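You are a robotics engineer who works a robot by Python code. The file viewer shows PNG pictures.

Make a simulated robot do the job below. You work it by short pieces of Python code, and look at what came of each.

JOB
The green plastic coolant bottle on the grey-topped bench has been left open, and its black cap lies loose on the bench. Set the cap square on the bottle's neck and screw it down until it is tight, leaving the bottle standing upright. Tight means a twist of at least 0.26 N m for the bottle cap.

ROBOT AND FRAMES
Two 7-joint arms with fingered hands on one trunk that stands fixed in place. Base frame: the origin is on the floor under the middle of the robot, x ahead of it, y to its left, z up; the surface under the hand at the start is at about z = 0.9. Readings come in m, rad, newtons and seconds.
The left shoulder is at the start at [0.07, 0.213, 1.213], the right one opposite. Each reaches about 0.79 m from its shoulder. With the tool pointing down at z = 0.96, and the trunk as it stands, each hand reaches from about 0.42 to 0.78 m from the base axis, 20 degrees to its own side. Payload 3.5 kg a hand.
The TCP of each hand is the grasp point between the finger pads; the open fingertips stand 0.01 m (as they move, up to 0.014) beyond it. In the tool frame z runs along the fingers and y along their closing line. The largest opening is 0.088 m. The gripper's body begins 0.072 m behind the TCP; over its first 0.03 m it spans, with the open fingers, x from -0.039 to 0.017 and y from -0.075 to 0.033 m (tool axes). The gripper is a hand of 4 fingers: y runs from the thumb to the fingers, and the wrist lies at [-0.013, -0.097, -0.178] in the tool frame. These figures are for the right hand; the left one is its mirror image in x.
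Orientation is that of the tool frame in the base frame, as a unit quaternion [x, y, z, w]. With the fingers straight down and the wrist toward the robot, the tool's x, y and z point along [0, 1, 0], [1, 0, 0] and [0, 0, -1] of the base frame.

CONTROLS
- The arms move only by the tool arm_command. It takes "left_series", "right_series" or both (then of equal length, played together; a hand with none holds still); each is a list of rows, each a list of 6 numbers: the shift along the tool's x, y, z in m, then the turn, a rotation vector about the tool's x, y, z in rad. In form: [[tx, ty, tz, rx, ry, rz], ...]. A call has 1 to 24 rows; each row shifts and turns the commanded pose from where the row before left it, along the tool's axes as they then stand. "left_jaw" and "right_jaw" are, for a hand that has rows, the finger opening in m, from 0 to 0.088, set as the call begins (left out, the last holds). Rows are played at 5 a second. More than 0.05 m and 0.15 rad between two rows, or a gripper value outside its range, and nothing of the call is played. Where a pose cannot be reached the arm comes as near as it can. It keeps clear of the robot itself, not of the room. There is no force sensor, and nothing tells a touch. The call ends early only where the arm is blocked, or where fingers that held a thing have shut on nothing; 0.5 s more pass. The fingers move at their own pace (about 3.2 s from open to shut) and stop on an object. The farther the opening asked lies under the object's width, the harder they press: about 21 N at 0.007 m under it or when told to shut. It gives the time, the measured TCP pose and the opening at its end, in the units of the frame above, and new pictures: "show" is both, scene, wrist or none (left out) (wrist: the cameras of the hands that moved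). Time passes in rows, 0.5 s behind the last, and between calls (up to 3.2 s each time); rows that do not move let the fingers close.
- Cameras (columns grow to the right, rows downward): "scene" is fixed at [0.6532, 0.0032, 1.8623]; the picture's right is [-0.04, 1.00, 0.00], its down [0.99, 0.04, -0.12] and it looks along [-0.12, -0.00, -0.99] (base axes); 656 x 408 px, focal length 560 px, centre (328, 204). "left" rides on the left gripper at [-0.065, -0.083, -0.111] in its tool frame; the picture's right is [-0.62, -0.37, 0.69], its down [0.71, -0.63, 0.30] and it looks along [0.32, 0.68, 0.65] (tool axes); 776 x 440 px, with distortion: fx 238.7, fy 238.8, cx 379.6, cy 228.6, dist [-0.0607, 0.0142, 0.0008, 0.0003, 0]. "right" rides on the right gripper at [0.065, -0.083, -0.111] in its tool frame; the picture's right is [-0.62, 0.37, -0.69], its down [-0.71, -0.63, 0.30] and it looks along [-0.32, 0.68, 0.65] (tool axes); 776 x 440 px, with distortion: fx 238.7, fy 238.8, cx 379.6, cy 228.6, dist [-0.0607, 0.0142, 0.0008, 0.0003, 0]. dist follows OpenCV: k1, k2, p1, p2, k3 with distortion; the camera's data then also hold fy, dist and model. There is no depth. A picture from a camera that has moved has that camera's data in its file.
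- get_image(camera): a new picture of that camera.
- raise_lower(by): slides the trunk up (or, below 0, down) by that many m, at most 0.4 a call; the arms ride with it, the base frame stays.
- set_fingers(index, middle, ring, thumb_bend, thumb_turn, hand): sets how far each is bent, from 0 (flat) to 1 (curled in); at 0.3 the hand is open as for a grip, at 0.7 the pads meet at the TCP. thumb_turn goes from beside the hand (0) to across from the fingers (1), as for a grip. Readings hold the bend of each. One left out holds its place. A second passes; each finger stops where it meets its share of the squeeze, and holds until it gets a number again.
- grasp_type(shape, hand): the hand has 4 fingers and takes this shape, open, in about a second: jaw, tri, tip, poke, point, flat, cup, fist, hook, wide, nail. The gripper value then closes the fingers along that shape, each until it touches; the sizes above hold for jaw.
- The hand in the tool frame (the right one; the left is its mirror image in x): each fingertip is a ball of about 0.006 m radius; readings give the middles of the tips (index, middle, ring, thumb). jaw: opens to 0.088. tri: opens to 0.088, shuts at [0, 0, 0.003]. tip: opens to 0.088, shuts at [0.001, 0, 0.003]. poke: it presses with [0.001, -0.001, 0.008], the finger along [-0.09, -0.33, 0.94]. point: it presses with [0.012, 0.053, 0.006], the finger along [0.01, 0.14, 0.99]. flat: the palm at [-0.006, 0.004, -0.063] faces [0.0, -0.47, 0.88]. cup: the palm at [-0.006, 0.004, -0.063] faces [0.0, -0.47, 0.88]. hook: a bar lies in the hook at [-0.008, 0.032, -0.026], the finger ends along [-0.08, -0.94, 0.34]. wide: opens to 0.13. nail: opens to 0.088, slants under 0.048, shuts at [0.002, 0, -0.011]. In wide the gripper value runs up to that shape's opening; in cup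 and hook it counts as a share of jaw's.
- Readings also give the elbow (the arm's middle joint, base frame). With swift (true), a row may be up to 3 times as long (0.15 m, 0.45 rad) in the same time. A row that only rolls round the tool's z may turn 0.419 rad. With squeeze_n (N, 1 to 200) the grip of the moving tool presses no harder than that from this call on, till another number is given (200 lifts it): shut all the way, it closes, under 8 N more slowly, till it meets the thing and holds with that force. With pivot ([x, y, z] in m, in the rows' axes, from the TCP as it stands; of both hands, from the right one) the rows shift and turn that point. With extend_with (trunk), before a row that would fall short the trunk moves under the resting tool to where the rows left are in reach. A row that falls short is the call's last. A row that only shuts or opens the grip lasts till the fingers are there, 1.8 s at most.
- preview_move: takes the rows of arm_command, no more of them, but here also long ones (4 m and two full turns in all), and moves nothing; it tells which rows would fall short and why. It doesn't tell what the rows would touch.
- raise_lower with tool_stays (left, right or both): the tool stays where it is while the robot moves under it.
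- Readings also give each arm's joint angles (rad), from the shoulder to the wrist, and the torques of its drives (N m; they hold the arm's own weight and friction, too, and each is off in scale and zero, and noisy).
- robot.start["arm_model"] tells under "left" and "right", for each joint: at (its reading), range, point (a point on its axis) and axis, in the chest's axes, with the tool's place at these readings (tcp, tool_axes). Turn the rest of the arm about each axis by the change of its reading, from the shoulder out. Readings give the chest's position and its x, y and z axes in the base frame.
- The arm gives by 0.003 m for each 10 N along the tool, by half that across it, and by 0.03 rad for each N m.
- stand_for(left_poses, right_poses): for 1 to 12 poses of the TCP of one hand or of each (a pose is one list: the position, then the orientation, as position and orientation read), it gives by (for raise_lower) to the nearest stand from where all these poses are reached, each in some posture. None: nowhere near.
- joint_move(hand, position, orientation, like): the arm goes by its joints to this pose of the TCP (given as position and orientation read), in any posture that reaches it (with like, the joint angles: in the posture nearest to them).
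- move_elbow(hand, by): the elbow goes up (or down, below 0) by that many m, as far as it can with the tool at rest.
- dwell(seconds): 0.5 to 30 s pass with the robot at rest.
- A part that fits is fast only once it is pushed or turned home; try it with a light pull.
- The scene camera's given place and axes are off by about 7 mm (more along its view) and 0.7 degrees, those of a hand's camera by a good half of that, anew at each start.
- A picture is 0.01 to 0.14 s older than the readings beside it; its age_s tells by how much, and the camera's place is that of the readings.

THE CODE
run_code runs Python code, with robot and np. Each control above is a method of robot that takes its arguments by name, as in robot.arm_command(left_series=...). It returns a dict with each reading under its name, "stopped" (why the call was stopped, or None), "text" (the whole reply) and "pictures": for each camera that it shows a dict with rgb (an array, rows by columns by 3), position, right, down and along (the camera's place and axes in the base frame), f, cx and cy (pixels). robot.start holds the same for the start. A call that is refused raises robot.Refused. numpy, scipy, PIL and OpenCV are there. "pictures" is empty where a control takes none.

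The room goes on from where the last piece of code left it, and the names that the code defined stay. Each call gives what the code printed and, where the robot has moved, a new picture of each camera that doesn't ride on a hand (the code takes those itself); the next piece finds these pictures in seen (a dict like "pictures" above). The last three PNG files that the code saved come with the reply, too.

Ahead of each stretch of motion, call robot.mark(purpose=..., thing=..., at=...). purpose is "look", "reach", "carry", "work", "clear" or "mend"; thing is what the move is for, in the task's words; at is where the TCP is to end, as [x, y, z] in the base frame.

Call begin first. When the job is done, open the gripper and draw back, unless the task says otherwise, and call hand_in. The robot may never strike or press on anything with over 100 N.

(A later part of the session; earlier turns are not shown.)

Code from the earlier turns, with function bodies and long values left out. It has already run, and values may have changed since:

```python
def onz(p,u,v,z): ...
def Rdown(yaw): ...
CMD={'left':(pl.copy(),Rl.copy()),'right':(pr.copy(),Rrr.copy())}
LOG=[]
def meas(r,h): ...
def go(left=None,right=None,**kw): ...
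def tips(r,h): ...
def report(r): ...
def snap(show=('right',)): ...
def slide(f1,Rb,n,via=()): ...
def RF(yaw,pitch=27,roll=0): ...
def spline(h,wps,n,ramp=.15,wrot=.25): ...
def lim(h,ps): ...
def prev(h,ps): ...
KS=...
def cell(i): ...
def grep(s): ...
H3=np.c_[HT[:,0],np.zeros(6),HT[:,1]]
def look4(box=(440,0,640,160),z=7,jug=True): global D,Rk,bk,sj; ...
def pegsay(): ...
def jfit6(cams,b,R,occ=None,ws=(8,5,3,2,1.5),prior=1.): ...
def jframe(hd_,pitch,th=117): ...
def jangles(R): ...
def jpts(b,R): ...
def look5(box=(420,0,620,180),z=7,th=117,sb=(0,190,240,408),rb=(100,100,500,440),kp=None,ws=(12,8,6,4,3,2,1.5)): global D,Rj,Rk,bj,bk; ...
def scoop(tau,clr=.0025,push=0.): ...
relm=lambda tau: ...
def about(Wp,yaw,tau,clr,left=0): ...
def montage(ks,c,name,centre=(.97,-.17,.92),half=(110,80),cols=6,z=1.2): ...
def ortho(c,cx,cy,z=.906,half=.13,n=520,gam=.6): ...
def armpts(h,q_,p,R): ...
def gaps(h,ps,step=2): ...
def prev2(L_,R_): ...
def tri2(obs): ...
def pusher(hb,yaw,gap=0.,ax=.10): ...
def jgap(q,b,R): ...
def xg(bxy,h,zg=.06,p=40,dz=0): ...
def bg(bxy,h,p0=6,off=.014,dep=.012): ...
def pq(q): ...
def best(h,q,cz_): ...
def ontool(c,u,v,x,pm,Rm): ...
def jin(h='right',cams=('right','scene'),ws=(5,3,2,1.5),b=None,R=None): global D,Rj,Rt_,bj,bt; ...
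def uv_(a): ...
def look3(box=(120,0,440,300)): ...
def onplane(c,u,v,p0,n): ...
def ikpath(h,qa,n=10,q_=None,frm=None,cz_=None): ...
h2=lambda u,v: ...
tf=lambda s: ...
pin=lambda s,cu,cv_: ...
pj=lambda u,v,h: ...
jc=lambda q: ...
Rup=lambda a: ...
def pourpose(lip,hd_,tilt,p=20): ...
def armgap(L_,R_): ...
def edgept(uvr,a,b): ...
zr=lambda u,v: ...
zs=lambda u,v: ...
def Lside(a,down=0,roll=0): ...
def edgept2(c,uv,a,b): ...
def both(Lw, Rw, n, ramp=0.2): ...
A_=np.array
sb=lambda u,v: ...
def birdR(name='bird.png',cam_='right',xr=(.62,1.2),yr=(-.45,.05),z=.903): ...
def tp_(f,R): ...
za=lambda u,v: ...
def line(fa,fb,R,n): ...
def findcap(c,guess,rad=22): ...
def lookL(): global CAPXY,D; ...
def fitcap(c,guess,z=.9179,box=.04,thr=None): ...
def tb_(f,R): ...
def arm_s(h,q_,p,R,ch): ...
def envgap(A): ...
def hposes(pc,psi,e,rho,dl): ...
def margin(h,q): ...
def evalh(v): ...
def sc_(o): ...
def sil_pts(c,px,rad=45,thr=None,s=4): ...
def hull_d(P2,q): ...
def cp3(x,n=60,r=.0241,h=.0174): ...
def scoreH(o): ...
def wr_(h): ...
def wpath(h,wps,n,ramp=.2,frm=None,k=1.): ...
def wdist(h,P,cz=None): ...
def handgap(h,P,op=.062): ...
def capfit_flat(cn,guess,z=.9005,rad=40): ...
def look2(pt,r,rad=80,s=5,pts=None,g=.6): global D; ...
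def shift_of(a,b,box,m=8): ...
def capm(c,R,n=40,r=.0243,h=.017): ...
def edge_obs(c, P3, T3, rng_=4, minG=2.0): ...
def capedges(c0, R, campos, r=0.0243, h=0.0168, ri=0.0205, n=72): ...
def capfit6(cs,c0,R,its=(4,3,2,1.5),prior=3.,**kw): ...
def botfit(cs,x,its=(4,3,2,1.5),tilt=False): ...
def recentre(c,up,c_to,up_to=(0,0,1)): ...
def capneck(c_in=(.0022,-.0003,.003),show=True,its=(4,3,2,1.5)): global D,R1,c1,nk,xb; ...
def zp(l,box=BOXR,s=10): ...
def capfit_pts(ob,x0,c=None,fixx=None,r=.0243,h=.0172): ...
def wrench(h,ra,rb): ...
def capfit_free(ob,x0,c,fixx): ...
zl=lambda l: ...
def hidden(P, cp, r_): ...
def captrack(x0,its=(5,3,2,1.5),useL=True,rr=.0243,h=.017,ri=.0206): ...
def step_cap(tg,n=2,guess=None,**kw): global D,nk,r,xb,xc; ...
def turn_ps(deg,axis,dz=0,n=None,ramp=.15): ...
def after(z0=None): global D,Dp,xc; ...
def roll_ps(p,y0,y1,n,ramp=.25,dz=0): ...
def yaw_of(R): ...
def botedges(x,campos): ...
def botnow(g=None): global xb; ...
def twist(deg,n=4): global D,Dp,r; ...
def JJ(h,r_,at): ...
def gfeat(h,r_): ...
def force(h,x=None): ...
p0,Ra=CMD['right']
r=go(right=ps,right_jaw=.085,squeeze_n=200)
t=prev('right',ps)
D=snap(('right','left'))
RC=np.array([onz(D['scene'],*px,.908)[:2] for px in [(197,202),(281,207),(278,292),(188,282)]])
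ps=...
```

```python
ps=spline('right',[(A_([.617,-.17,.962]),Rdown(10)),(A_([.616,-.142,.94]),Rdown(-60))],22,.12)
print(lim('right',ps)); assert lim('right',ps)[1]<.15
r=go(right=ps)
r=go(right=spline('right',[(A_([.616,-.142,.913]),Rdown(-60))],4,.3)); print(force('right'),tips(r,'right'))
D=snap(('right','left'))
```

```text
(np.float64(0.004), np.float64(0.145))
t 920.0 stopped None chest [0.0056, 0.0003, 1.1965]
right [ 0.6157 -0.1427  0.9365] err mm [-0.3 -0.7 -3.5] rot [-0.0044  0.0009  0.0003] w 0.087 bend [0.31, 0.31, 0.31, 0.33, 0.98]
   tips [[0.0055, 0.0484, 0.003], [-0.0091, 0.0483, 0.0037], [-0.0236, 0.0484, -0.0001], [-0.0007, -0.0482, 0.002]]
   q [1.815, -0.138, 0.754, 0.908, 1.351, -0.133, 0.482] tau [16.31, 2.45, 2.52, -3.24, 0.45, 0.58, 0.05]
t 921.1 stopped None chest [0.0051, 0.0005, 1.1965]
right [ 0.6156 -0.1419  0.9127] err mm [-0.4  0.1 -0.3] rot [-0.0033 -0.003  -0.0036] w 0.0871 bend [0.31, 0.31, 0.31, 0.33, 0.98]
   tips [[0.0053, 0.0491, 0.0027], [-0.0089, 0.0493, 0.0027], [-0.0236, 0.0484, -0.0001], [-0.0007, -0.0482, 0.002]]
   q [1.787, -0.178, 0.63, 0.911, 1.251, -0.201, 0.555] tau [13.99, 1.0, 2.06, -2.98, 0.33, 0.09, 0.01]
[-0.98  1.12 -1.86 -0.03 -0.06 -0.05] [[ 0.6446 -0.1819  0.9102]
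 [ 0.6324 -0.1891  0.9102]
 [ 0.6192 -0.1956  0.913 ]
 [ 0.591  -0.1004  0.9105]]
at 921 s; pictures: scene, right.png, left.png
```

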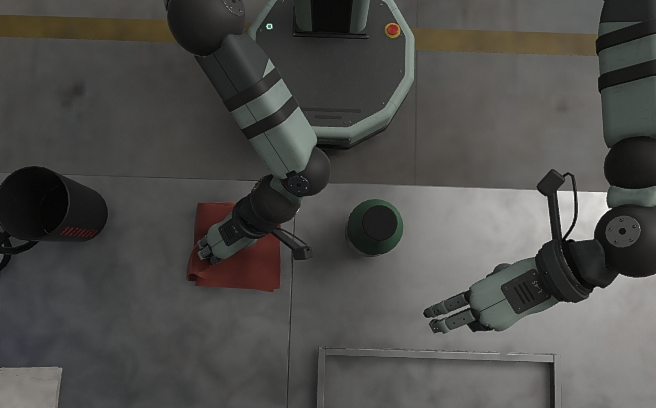

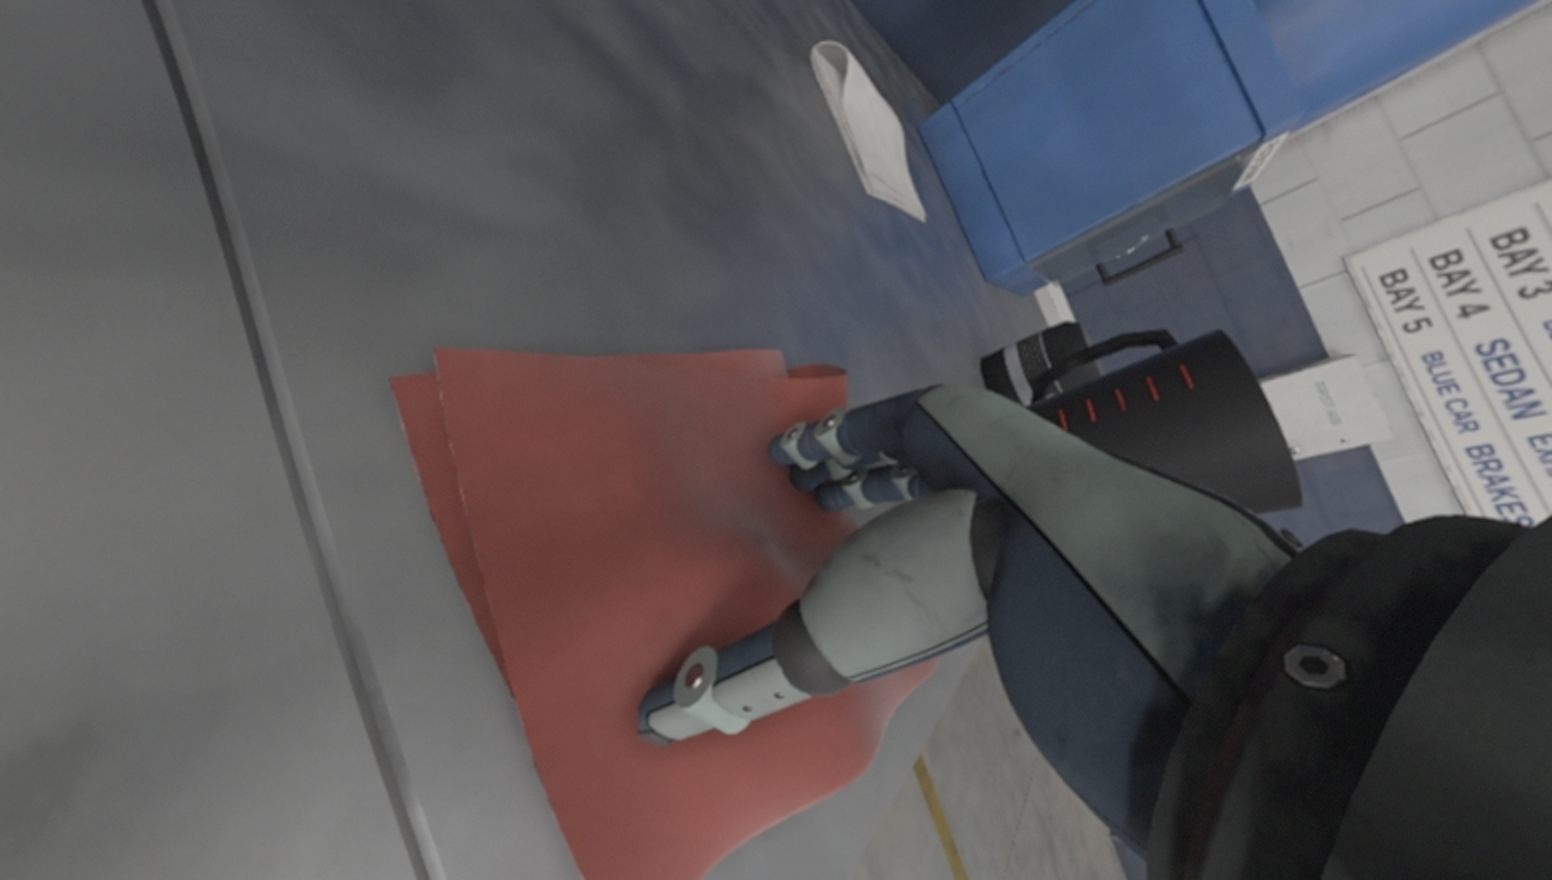

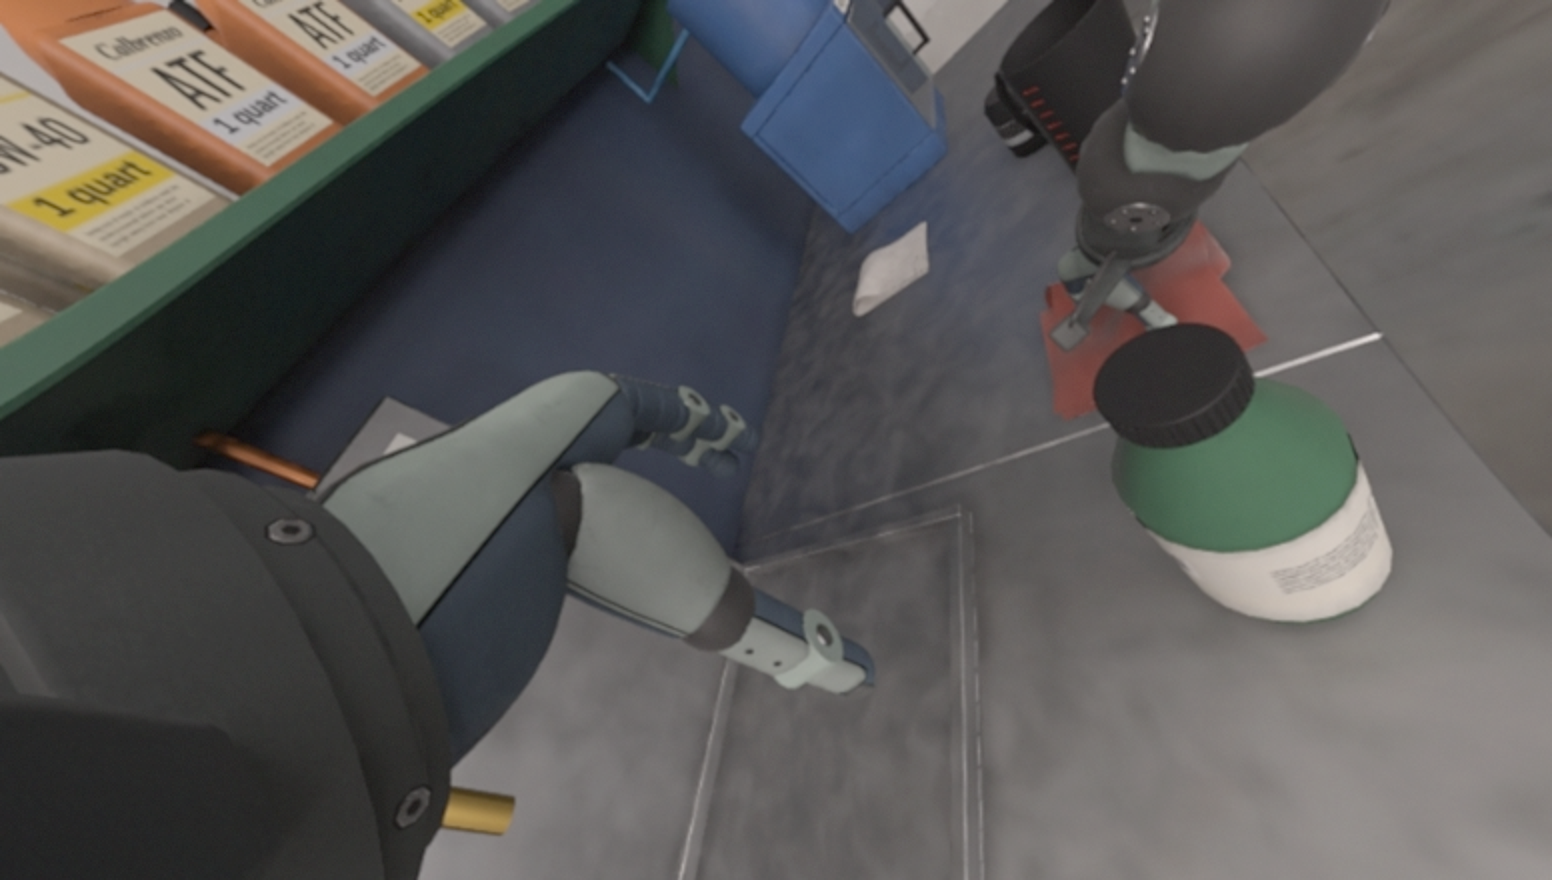

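```python
ps=spline('right',[(A_([.62,-.148,.912]),Rdown(-54)),(A_([.66,-.205,.912]),Rdown(-2)),(A_([.715,-.248,.912]),Rdown(28))],16,.16)
t=prev('right',ps); print(lim('right',ps),t,gaps('right',ps),wdist('right',ps[-1])); assert t.startswith('every') and lim('right',ps)[1]<.15
r=go(right=ps); print(force('right'))
D=snap(('right','left'))
```

```text
(np.float64(0.016), np.float64(0.116)) every row is in reach
 ('bottle 0.065 black 0.038 table 0.034 ikerr -0.000', array([ 1.68,  0.3 ,  0.38,  0.64, -0.07, -0.59, -0.79])) 0.5819721755860515
t 924.7 stopped None chest [0.0037, 0.0004, 1.1971]
right [ 0.714  -0.2494  0.9126] err mm [-1.  -1.4  0.6] rot [-0.0031 -0.0051 -0.0046] w 0.0792 bend [0.36, 0.36, 0.41, 0.33, 0.98]
   tips [[0.0048, 0.0415, 0.0058], [-0.0102, 0.0417, 0.0041], [-0.0234, 0.0398, -0.0002], [0.0009, -0.0458, 0.0033]]
   q [1.688, 0.295, 0.36, 0.641, -0.082, -0.579, -0.771] tau [13.63, 0.83, 1.33, -3.12, -0.09, 0.11, -0.06]
[ 0.77 -0.39 -5.72  0.08 -0.06  0.03]
at 925 s; pictures: scene, right.png, left.png
```

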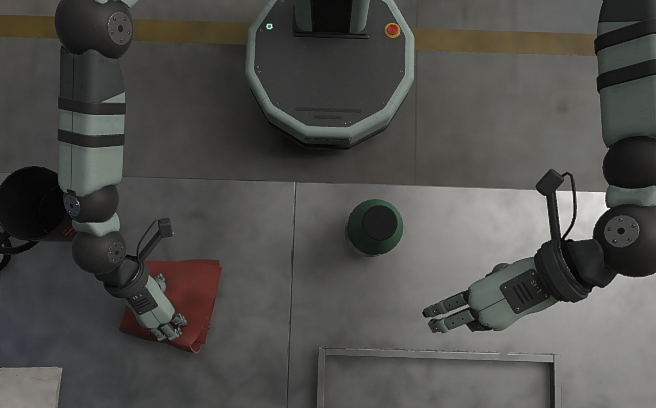

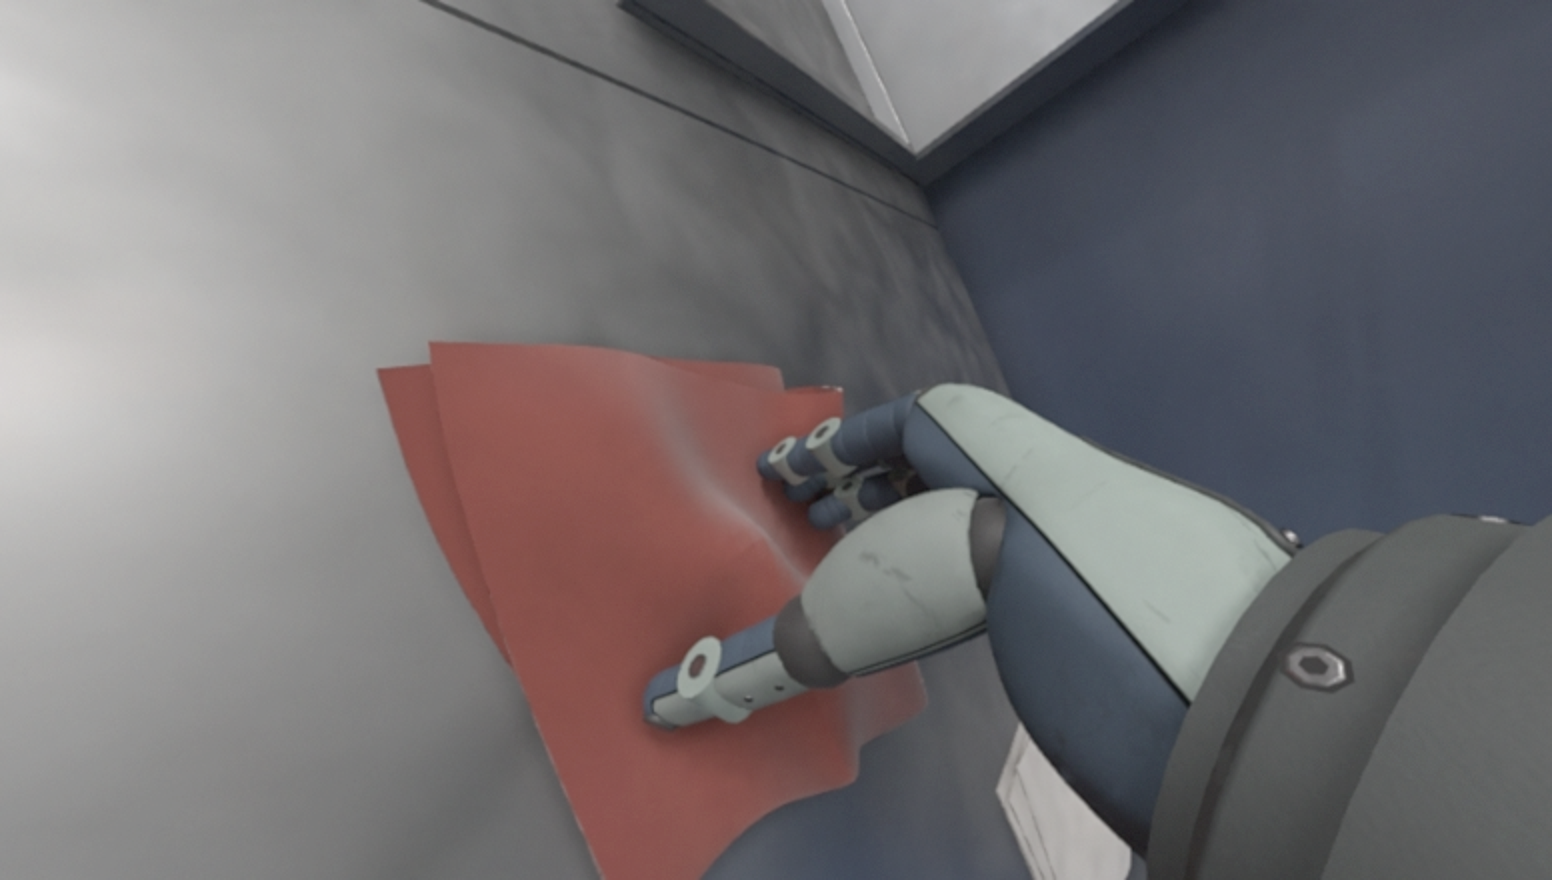

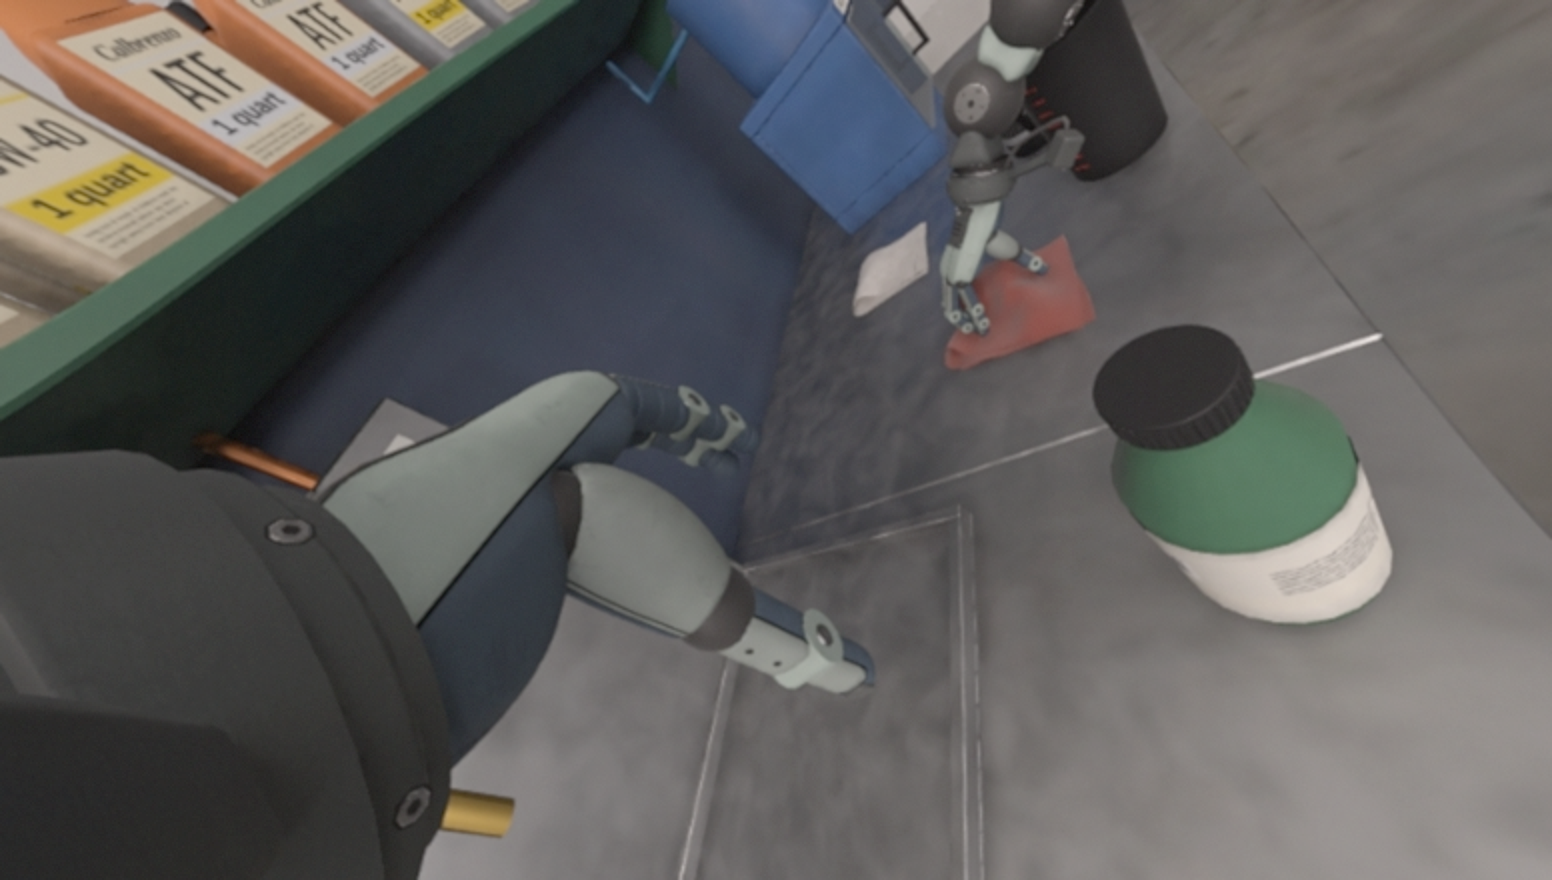

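```python
robot.mark(purpose='mend',thing='red rag',at=[.81,-.24,.86])
ps=spline('right',[(A_([.712,-.248,.935]),Rdown(28)),(A_([.66,-.24,.96]),RF(12,8))],7,.3)
print(lim('right',ps)); r=go(right=ps)
r=robot.set_fingers(index=.08,middle=.08,ring=.08,thumb_bend=.1,thumb_turn=0,hand='right'); LOG.append(r); report(r)
D=snap(('right',)); birdR('bird.png','right',(.58,1.05),(-.42,-.1),.905)
for i,x in enumerate(LOG):
    if x['right_bend'][1]<.2 and x['right_bend'][4]<.1:
        t_=tips(x,'right'); R_=meas(x,'right')[1]
        if t_[1][2]<.915 and i%4==0: print(i,t_[1].round(4),round(yaw_of(R_)),round(np.degrees(np.arcsin(R_[2,1]))),force('right',x)[:3],x['chest position'][2])
```

```text
(np.float64(0.017), np.float64(0.103))
t 927.3 stopped None chest [0.0057, -0.0003, 1.1965]
right [ 0.6592 -0.2409  0.9588] err mm [-0.8 -0.9 -1.2] rot [-0.0018  0.0014 -0.0036] w 0.0867 bend [0.33, 0.32, 0.31, 0.33, 0.97]
   tips [[0.0053, 0.0453, 0.0029], [-0.0098, 0.0478, 0.0044], [-0.0235, 0.0488, 0.0], [0.0, -0.0488, 0.0019]]
   q [2.101, 0.445, 0.346, 1.452, 0.105, 0.04, -0.644] tau [14.42, -1.51, 4.06, -3.94, -0.46, 0.53, 0.08]
t 928.6 stopped None chest [0.0056, -0.0003, 1.1965]
right [ 0.6592 -0.2405  0.9589] err mm [-0.8 -0.5 -1.1] rot [-0.0018  0.0014 -0.0036] w 0.1098 bend [0.22, 0.1, 0.07, 0.11, 0.72]
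   tips [[0.0068, 0.0586, -0.0014], [-0.0095, 0.0783, -0.007], [-0.0261, 0.0745, -0.0135], [0.0381, -0.0626, -0.0115]]
   q [2.101, 0.445, 0.346, 1.452, 0.105, 0.04, -0.642] tau [14.82, -1.13, 3.79, -3.78, -0.55, 0.45, 0.04]
48 [ 0.7589 -0.1915  0.9101] 29 16 [0.15 0.1  0.54] 1.0226
60 [ 0.6687 -0.1764  0.9111] 14 15 [0.15 0.09 0.27] 1.0229
72 [ 0.8712 -0.1203  0.9115] 4 28 [-0.53 -0.39  0.08] 1.0234
76 [ 0.6364 -0.1776  0.9094] -2 24 [-4.47 -1.17 -7.85] 1.0229
136 [ 0.8073 -0.3454  0.9062] -17 16 [-2.29 -0.3  -1.7 ] 1.0187
244 [ 0.8893 -0.2575  0.9059] -4 20 [-1.11 -0.29 -3.99] 1.0303
248 [ 0.765  -0.3034  0.9075] -8 20 [ 1.13  0.78 -4.47] 1.0304
252 [ 0.8918 -0.2853  0.9091] 1 24 [-1.96  0.57 -2.84] 1.031
256 [ 0.8687 -0.2302  0.9081] -4 22 [-1.58  0.08 -5.4 ] 1.0326
260 [ 0.825  -0.2052  0.9082] 2 21 [-3.03  0.83 -2.46] 1.0303
264 [ 0.8956 -0.2185  0.9087] -1 24 [-2.28 -0.46 -4.06] 1.0324
268 [ 0.8966 -0.1851  0.9066] 1 24 [-3.   -0.16 -4.1 ] 1.0323
272 [ 0.8679 -0.1407  0.908 ] 3 23 [-1.57 -0.2  -3.66] 1.0322
at 929 s; pictures: scene, right.png, bird.png
```

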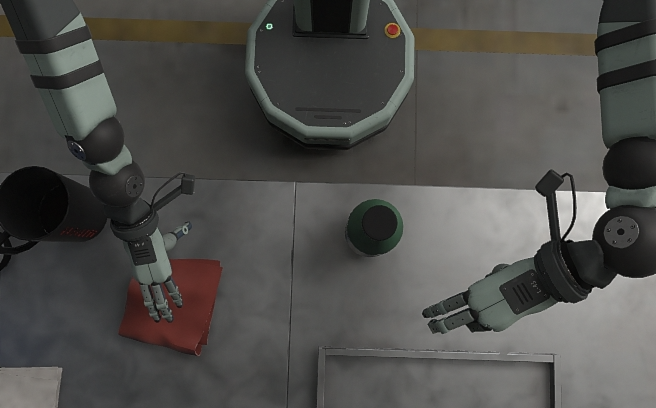

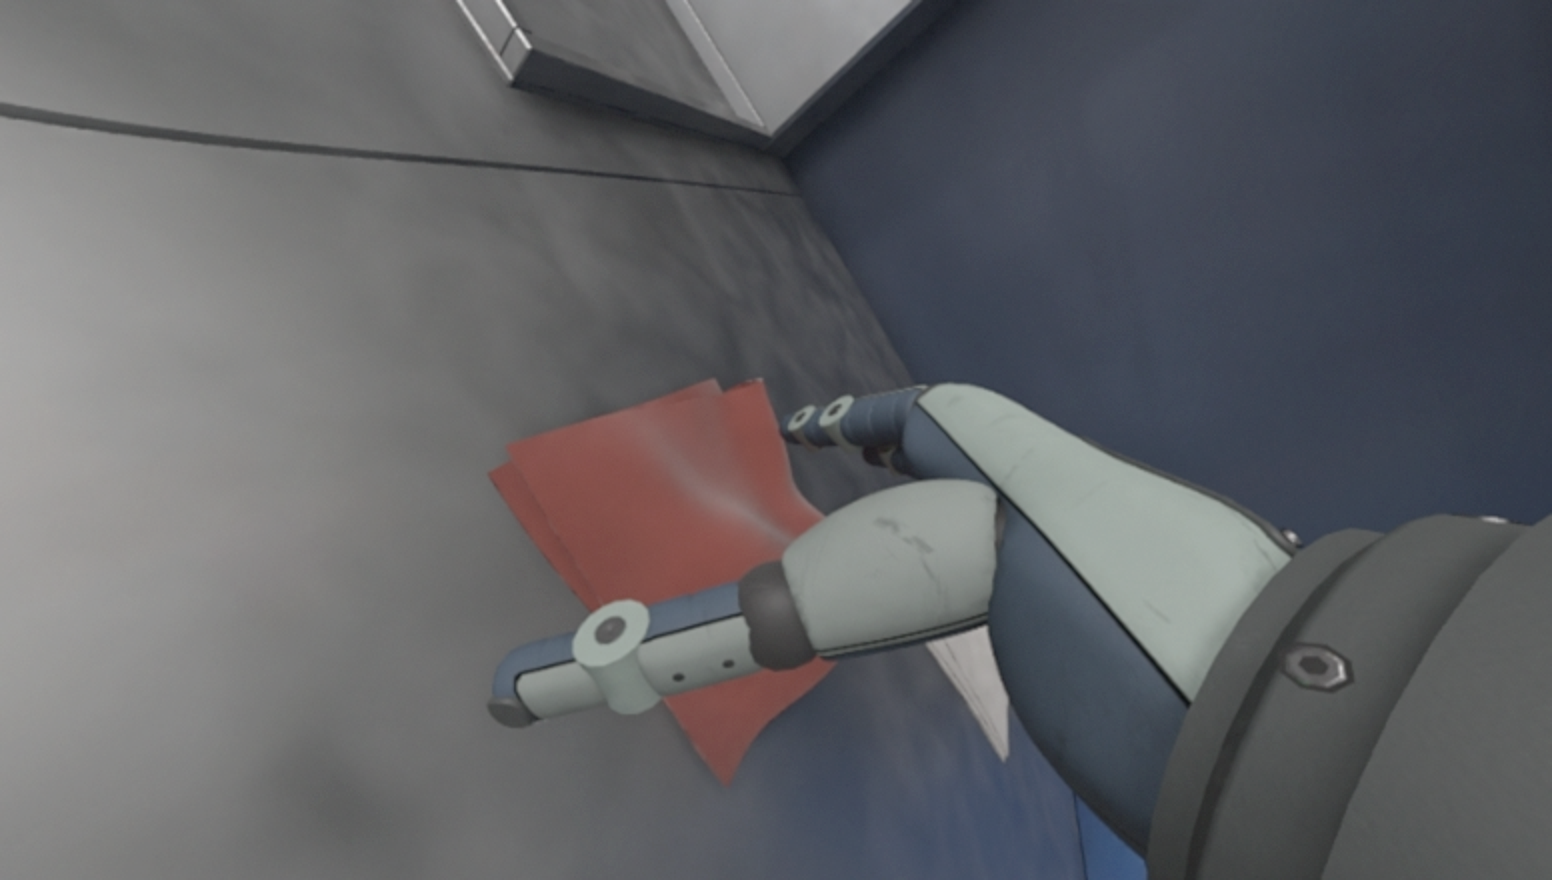

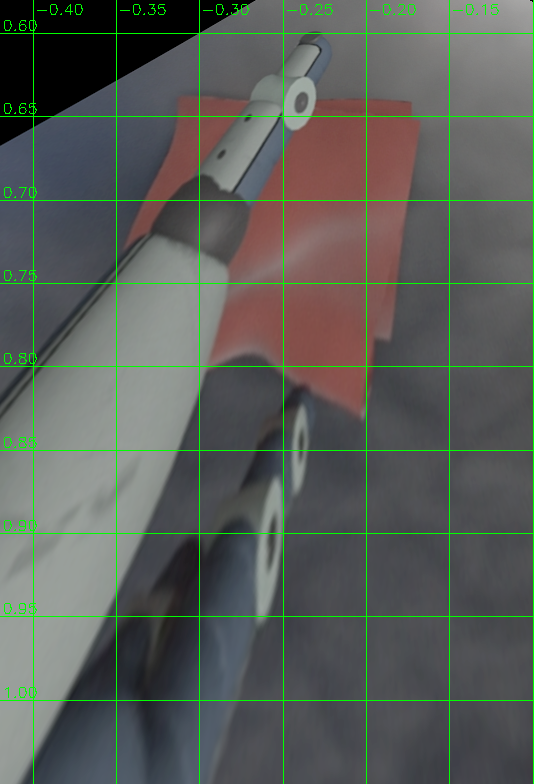

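```python
Ra=RF(-6,21); Rb=RF(0,23)
p1=slide([.663,-.249,.898],Ra,9,via=[A_([.675,-.246,.945]),A_([.663,-.249,.925])])
sv=CMD['right']; CMD['right']=p1[-1]; p2=slide([.882,-.247,.898],Rb,14); CMD['right']=sv
t=prev('right',p1+p2); print(lim('right',p1+p2),t,gaps('right',p1+p2),wdist('right',p2[-1]))
print(robot.preview_move(right_series=[[0]*6])['text'][:400])
assert prev('right',p1).startswith('every')
r=go(right=p1); print(force('right'),tips(r,'right'))
D=snap(('right',))
```

```text
(np.float64(0.02), np.float64(0.054)) right hand would fall short: row 21, 22, 23 (row 21: the arm is stretched; short by 0.015 m and 0.0 rad; the last pose is in reach with the trunk moved by -0.1 m; with extend_with the robot looks for a place from which the rows are in reach)
 ('bottle 0.182 black 0.062 table -0.015 ikerr -0.208', array([ 1.29,  0.08,  0.28,  0.2 ,  0.  ,  0.03, -0.29])) 0.6207707317145558
every row is in reach
right fingertips at the last pose, as now bent (base frame): [[0.713, -0.222, 0.968], [0.735, -0.234, 0.977], [0.735, -0.251, 0.982], [0.588, -0.216, 0.961]]
t 930.9 stopped None chest [0.002, 0.0008, 1.1977]
right [ 0.5917 -0.2326  0.8657] err mm [-1.4  0.   3.8] rot [ 0.0052 -0.0244 -0.0078] w 0.1374 bend [0.04, 0.05, 0.06, 0.0, 0.15]
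   tips [[0.0076, 0.076, -0.0156], [-0.0091, 0.0841, -0.0116], [-0.0261, 0.0769, -0.0144], [0.0857, -0.0459, -0.0619]]
   q [1.874, 0.447, 0.374, 1.777, 0.131, 0.899, -0.41] tau [8.07, -0.81, 1.74, -0.11, 0.19, -1.04, -0.09]
[  2.77   0.99 -12.3   -0.02   0.05   0.01] [[ 0.6565 -0.2326  0.9091]
 [ 0.6635 -0.2502  0.9083]
 [ 0.654  -0.2662  0.9081]
 [ 0.5357 -0.1403  0.9062]]
at 931 s; pictures: scene, right.png
```

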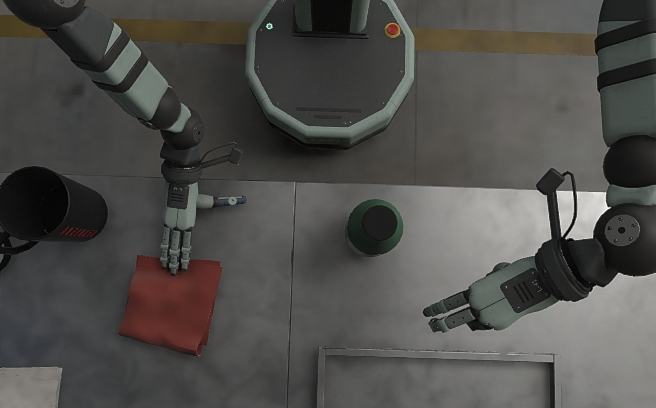

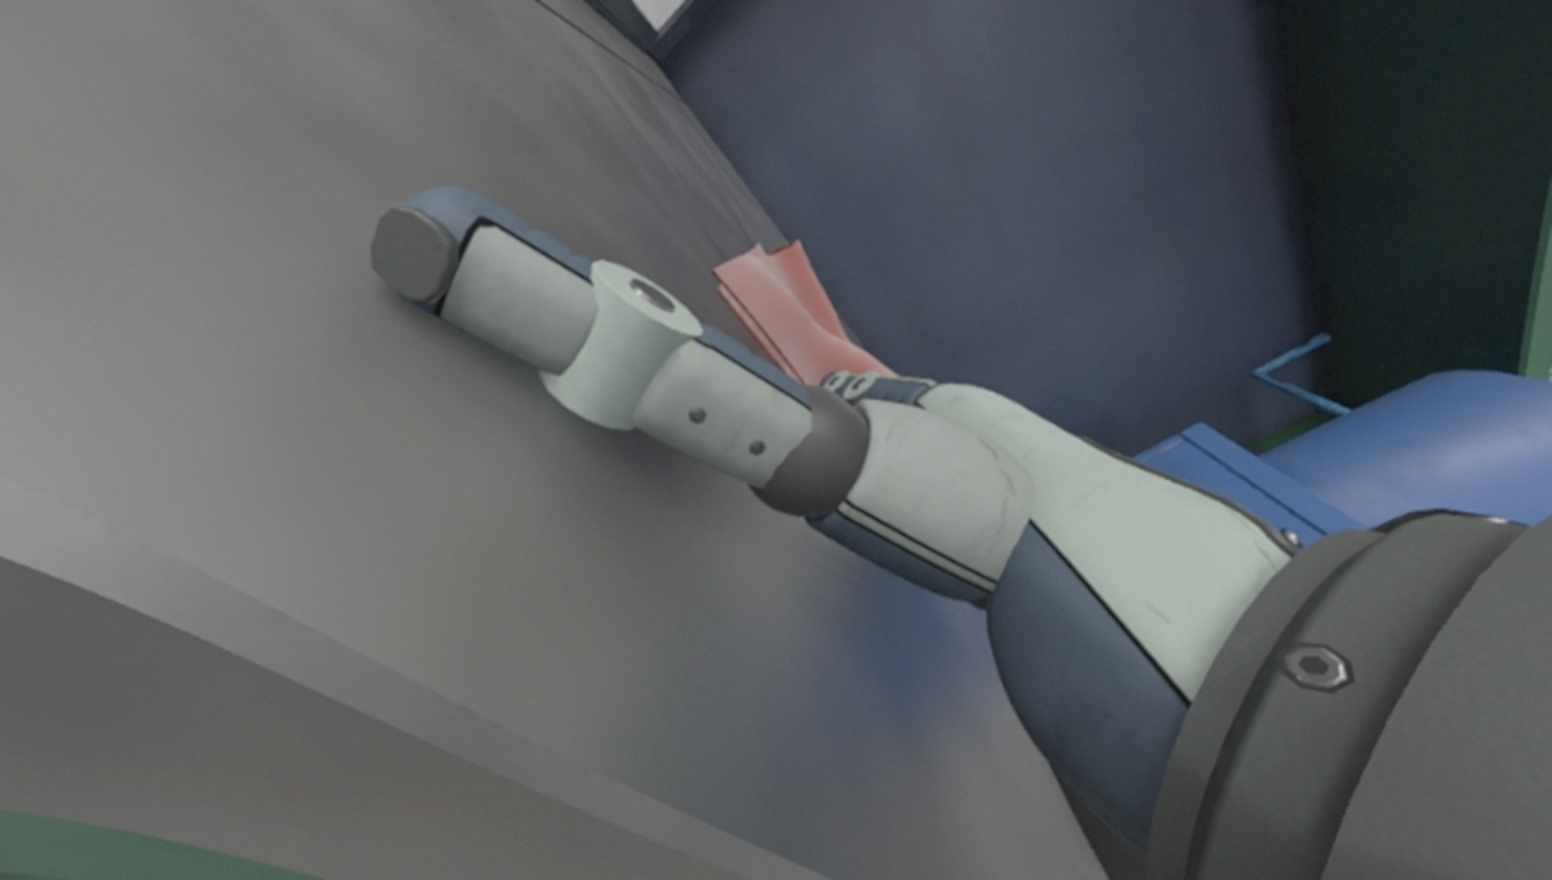

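```python
print([np.round(handgap('left',(CMD['left'][0]-[0,0,d],CMD['left'][1]),.08),3) for d in (0,.08,.16)])
p2=slide([.77,-.248,.9005],RF(-3,19.5),9,via=[A_([.667,-.249,.9005])])
t=prev('right',p2); print(lim('right',p2),t); assert t.startswith('every')
r=go(right=p2); print(force('right'),tips(r,'right'))
D=snap(('right','left'))
```

```text
[array([0.145, 0.521, 0.277]), array([0.099, 0.504, 0.197]), array([0.073, 0.499, 0.117])]
(np.float64(0.015), np.float64(0.008)) every row is in reach

t 933.0 stopped None chest [0.0034, 0.0, 1.1974]
right [ 0.6983 -0.2351  0.8671] err mm [-0.2  0.1  0.8] rot [-0.0017 -0.0239 -0.0081] w 0.1352 bend [0.05, 0.05, 0.07, 0.0, 0.17]
   tips [[0.0076, 0.076, -0.0156], [-0.0087, 0.0837, -0.0114], [-0.0259, 0.0761, -0.0143], [0.0878, -0.0432, -0.0619]]
   q [1.754, 0.328, 0.408, 1.262, 0.105, 0.487, -0.435] tau [12.28, -0.11, 2.54, -2.17, -0.02, -0.37, 0.06]
[ 1.96  0.55 -6.52  0.05  0.16 -0.08] [[ 0.7641 -0.2315  0.9088]
 [ 0.7718 -0.2483  0.9076]
 [ 0.7626 -0.2649  0.9076]
 [ 0.6413 -0.1437  0.9095]]
at 933 s; pictures: scene, right.png, left.png
```

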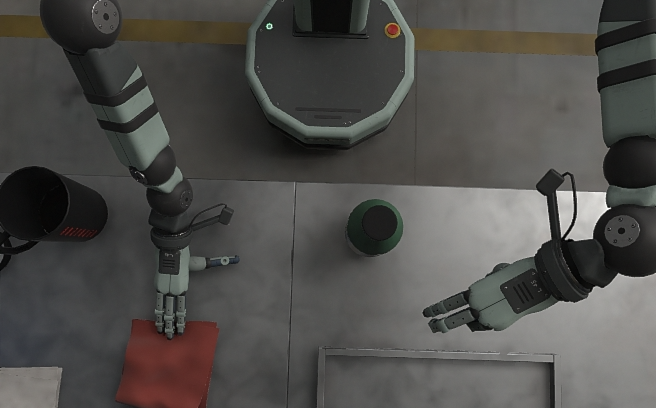

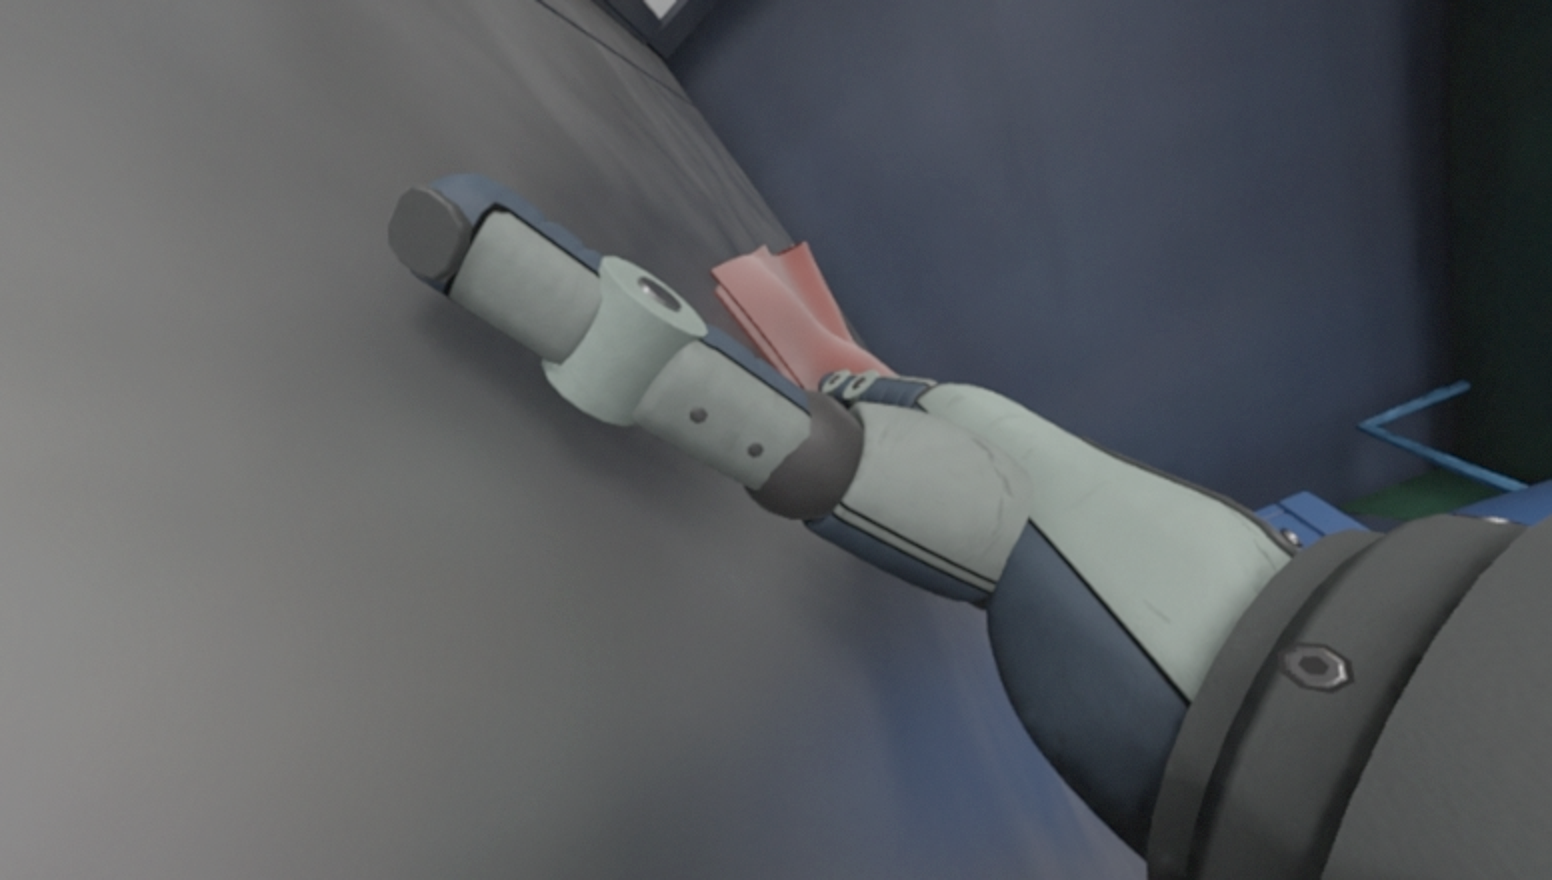

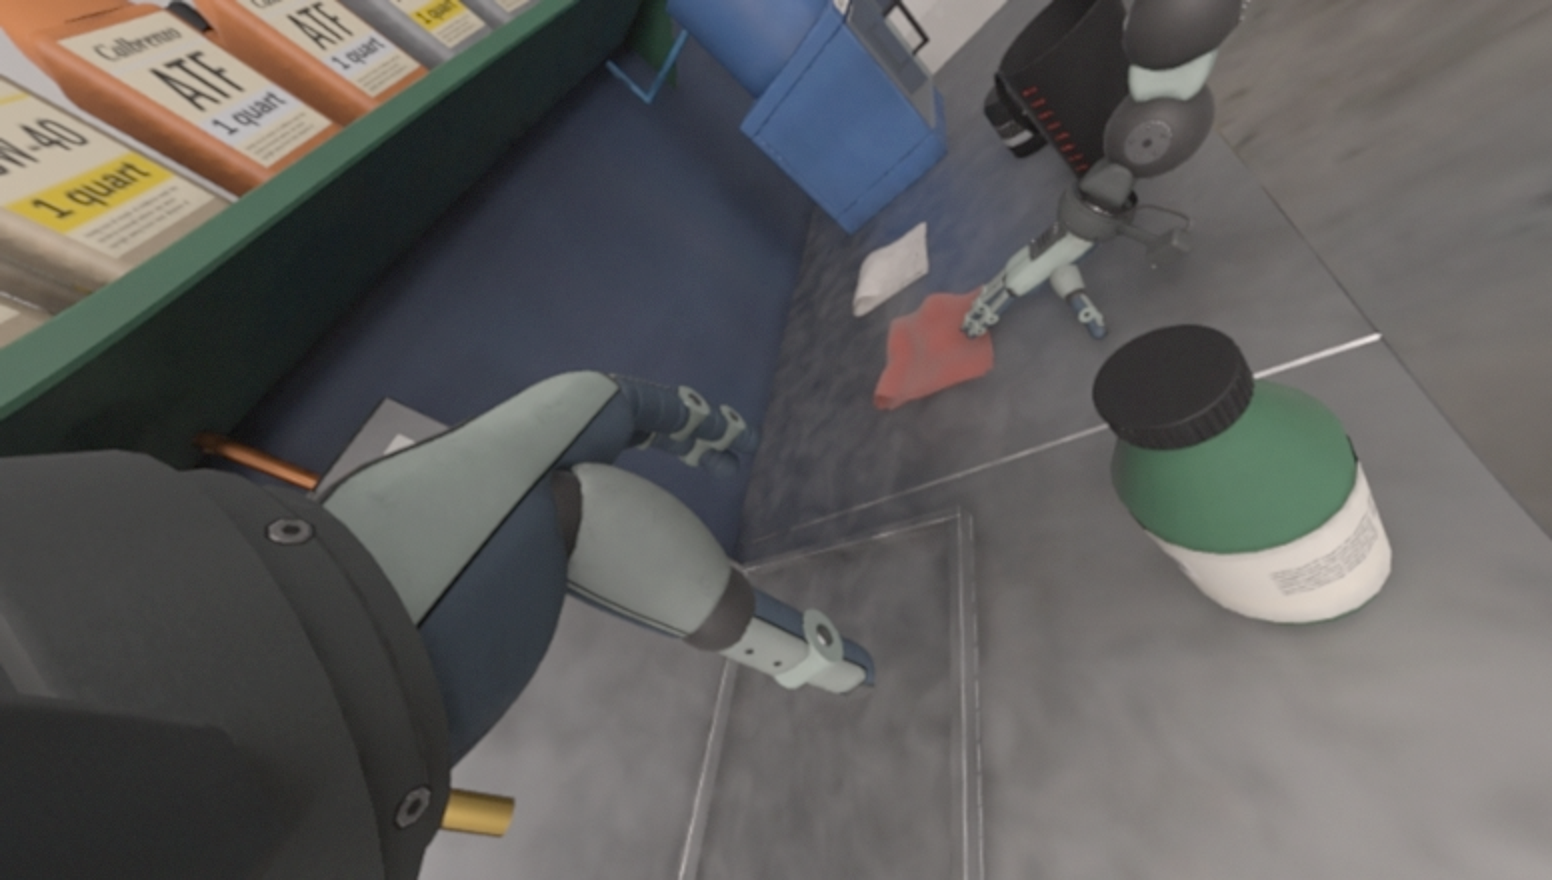

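```python
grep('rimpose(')
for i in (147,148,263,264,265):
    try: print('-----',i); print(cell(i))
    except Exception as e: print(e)
print(KS,H3)
```

```text
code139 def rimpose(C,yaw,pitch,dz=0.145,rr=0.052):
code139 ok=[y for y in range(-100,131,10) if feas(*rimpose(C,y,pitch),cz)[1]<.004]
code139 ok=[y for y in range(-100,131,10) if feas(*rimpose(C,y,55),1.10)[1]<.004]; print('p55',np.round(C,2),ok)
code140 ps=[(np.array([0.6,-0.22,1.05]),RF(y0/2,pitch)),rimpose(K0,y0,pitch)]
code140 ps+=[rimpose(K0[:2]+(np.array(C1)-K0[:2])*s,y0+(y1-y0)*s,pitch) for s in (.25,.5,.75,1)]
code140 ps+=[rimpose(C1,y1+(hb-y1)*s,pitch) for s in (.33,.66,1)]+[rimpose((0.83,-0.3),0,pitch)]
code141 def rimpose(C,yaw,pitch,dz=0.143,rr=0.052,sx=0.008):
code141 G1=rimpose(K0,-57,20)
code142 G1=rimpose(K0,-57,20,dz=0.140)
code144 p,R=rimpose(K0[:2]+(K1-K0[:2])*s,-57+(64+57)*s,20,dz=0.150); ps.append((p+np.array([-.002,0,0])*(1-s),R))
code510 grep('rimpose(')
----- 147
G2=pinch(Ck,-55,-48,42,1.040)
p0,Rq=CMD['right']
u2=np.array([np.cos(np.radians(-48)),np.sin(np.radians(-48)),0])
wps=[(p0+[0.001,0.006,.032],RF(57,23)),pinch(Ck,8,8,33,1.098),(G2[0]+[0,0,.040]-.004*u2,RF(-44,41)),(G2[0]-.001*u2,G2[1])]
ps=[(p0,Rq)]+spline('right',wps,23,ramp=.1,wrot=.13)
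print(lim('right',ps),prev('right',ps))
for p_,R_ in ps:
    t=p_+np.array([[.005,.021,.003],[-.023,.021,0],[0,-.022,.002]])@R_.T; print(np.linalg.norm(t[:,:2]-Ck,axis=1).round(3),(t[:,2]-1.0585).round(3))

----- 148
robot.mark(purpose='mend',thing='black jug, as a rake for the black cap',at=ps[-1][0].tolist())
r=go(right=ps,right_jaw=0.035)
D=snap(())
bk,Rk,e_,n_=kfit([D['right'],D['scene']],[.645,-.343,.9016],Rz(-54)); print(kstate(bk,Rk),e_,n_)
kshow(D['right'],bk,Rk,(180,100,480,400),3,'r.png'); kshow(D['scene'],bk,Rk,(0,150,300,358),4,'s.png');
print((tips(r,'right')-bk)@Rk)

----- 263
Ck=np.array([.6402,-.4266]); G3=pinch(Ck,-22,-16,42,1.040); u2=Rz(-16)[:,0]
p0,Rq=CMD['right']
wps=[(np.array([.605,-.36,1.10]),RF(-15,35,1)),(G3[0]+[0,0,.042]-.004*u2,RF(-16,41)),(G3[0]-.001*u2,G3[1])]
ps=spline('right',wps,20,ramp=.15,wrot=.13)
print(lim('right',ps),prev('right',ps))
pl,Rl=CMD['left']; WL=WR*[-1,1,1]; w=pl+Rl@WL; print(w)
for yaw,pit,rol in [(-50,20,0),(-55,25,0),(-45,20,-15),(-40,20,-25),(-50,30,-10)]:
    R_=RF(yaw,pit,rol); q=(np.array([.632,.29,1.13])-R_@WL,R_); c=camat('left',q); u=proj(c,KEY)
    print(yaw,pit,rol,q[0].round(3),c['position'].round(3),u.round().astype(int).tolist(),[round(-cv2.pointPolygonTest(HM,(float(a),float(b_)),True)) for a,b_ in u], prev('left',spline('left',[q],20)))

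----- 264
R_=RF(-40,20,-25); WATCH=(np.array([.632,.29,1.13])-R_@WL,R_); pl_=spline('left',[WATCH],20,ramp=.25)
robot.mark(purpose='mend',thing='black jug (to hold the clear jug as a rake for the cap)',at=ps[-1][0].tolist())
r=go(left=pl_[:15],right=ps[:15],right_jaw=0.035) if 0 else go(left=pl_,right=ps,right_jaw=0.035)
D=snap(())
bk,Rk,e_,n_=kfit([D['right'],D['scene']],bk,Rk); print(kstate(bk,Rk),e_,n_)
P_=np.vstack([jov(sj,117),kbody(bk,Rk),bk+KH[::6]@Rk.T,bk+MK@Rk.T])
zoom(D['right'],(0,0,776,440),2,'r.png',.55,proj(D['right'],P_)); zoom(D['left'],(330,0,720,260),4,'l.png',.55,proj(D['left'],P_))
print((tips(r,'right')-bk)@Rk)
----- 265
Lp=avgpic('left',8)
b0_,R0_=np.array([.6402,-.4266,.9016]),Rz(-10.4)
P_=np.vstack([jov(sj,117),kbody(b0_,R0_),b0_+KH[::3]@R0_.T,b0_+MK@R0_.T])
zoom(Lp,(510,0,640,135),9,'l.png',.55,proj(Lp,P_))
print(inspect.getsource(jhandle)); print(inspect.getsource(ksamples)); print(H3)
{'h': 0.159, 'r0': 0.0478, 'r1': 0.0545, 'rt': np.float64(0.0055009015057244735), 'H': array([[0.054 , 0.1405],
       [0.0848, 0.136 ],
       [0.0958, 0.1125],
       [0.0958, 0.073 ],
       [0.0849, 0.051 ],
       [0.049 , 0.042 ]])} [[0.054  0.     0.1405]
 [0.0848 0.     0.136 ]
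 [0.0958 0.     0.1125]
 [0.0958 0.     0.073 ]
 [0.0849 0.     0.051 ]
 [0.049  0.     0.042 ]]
at 933 s; pictures: none, as the robot has not moved
```

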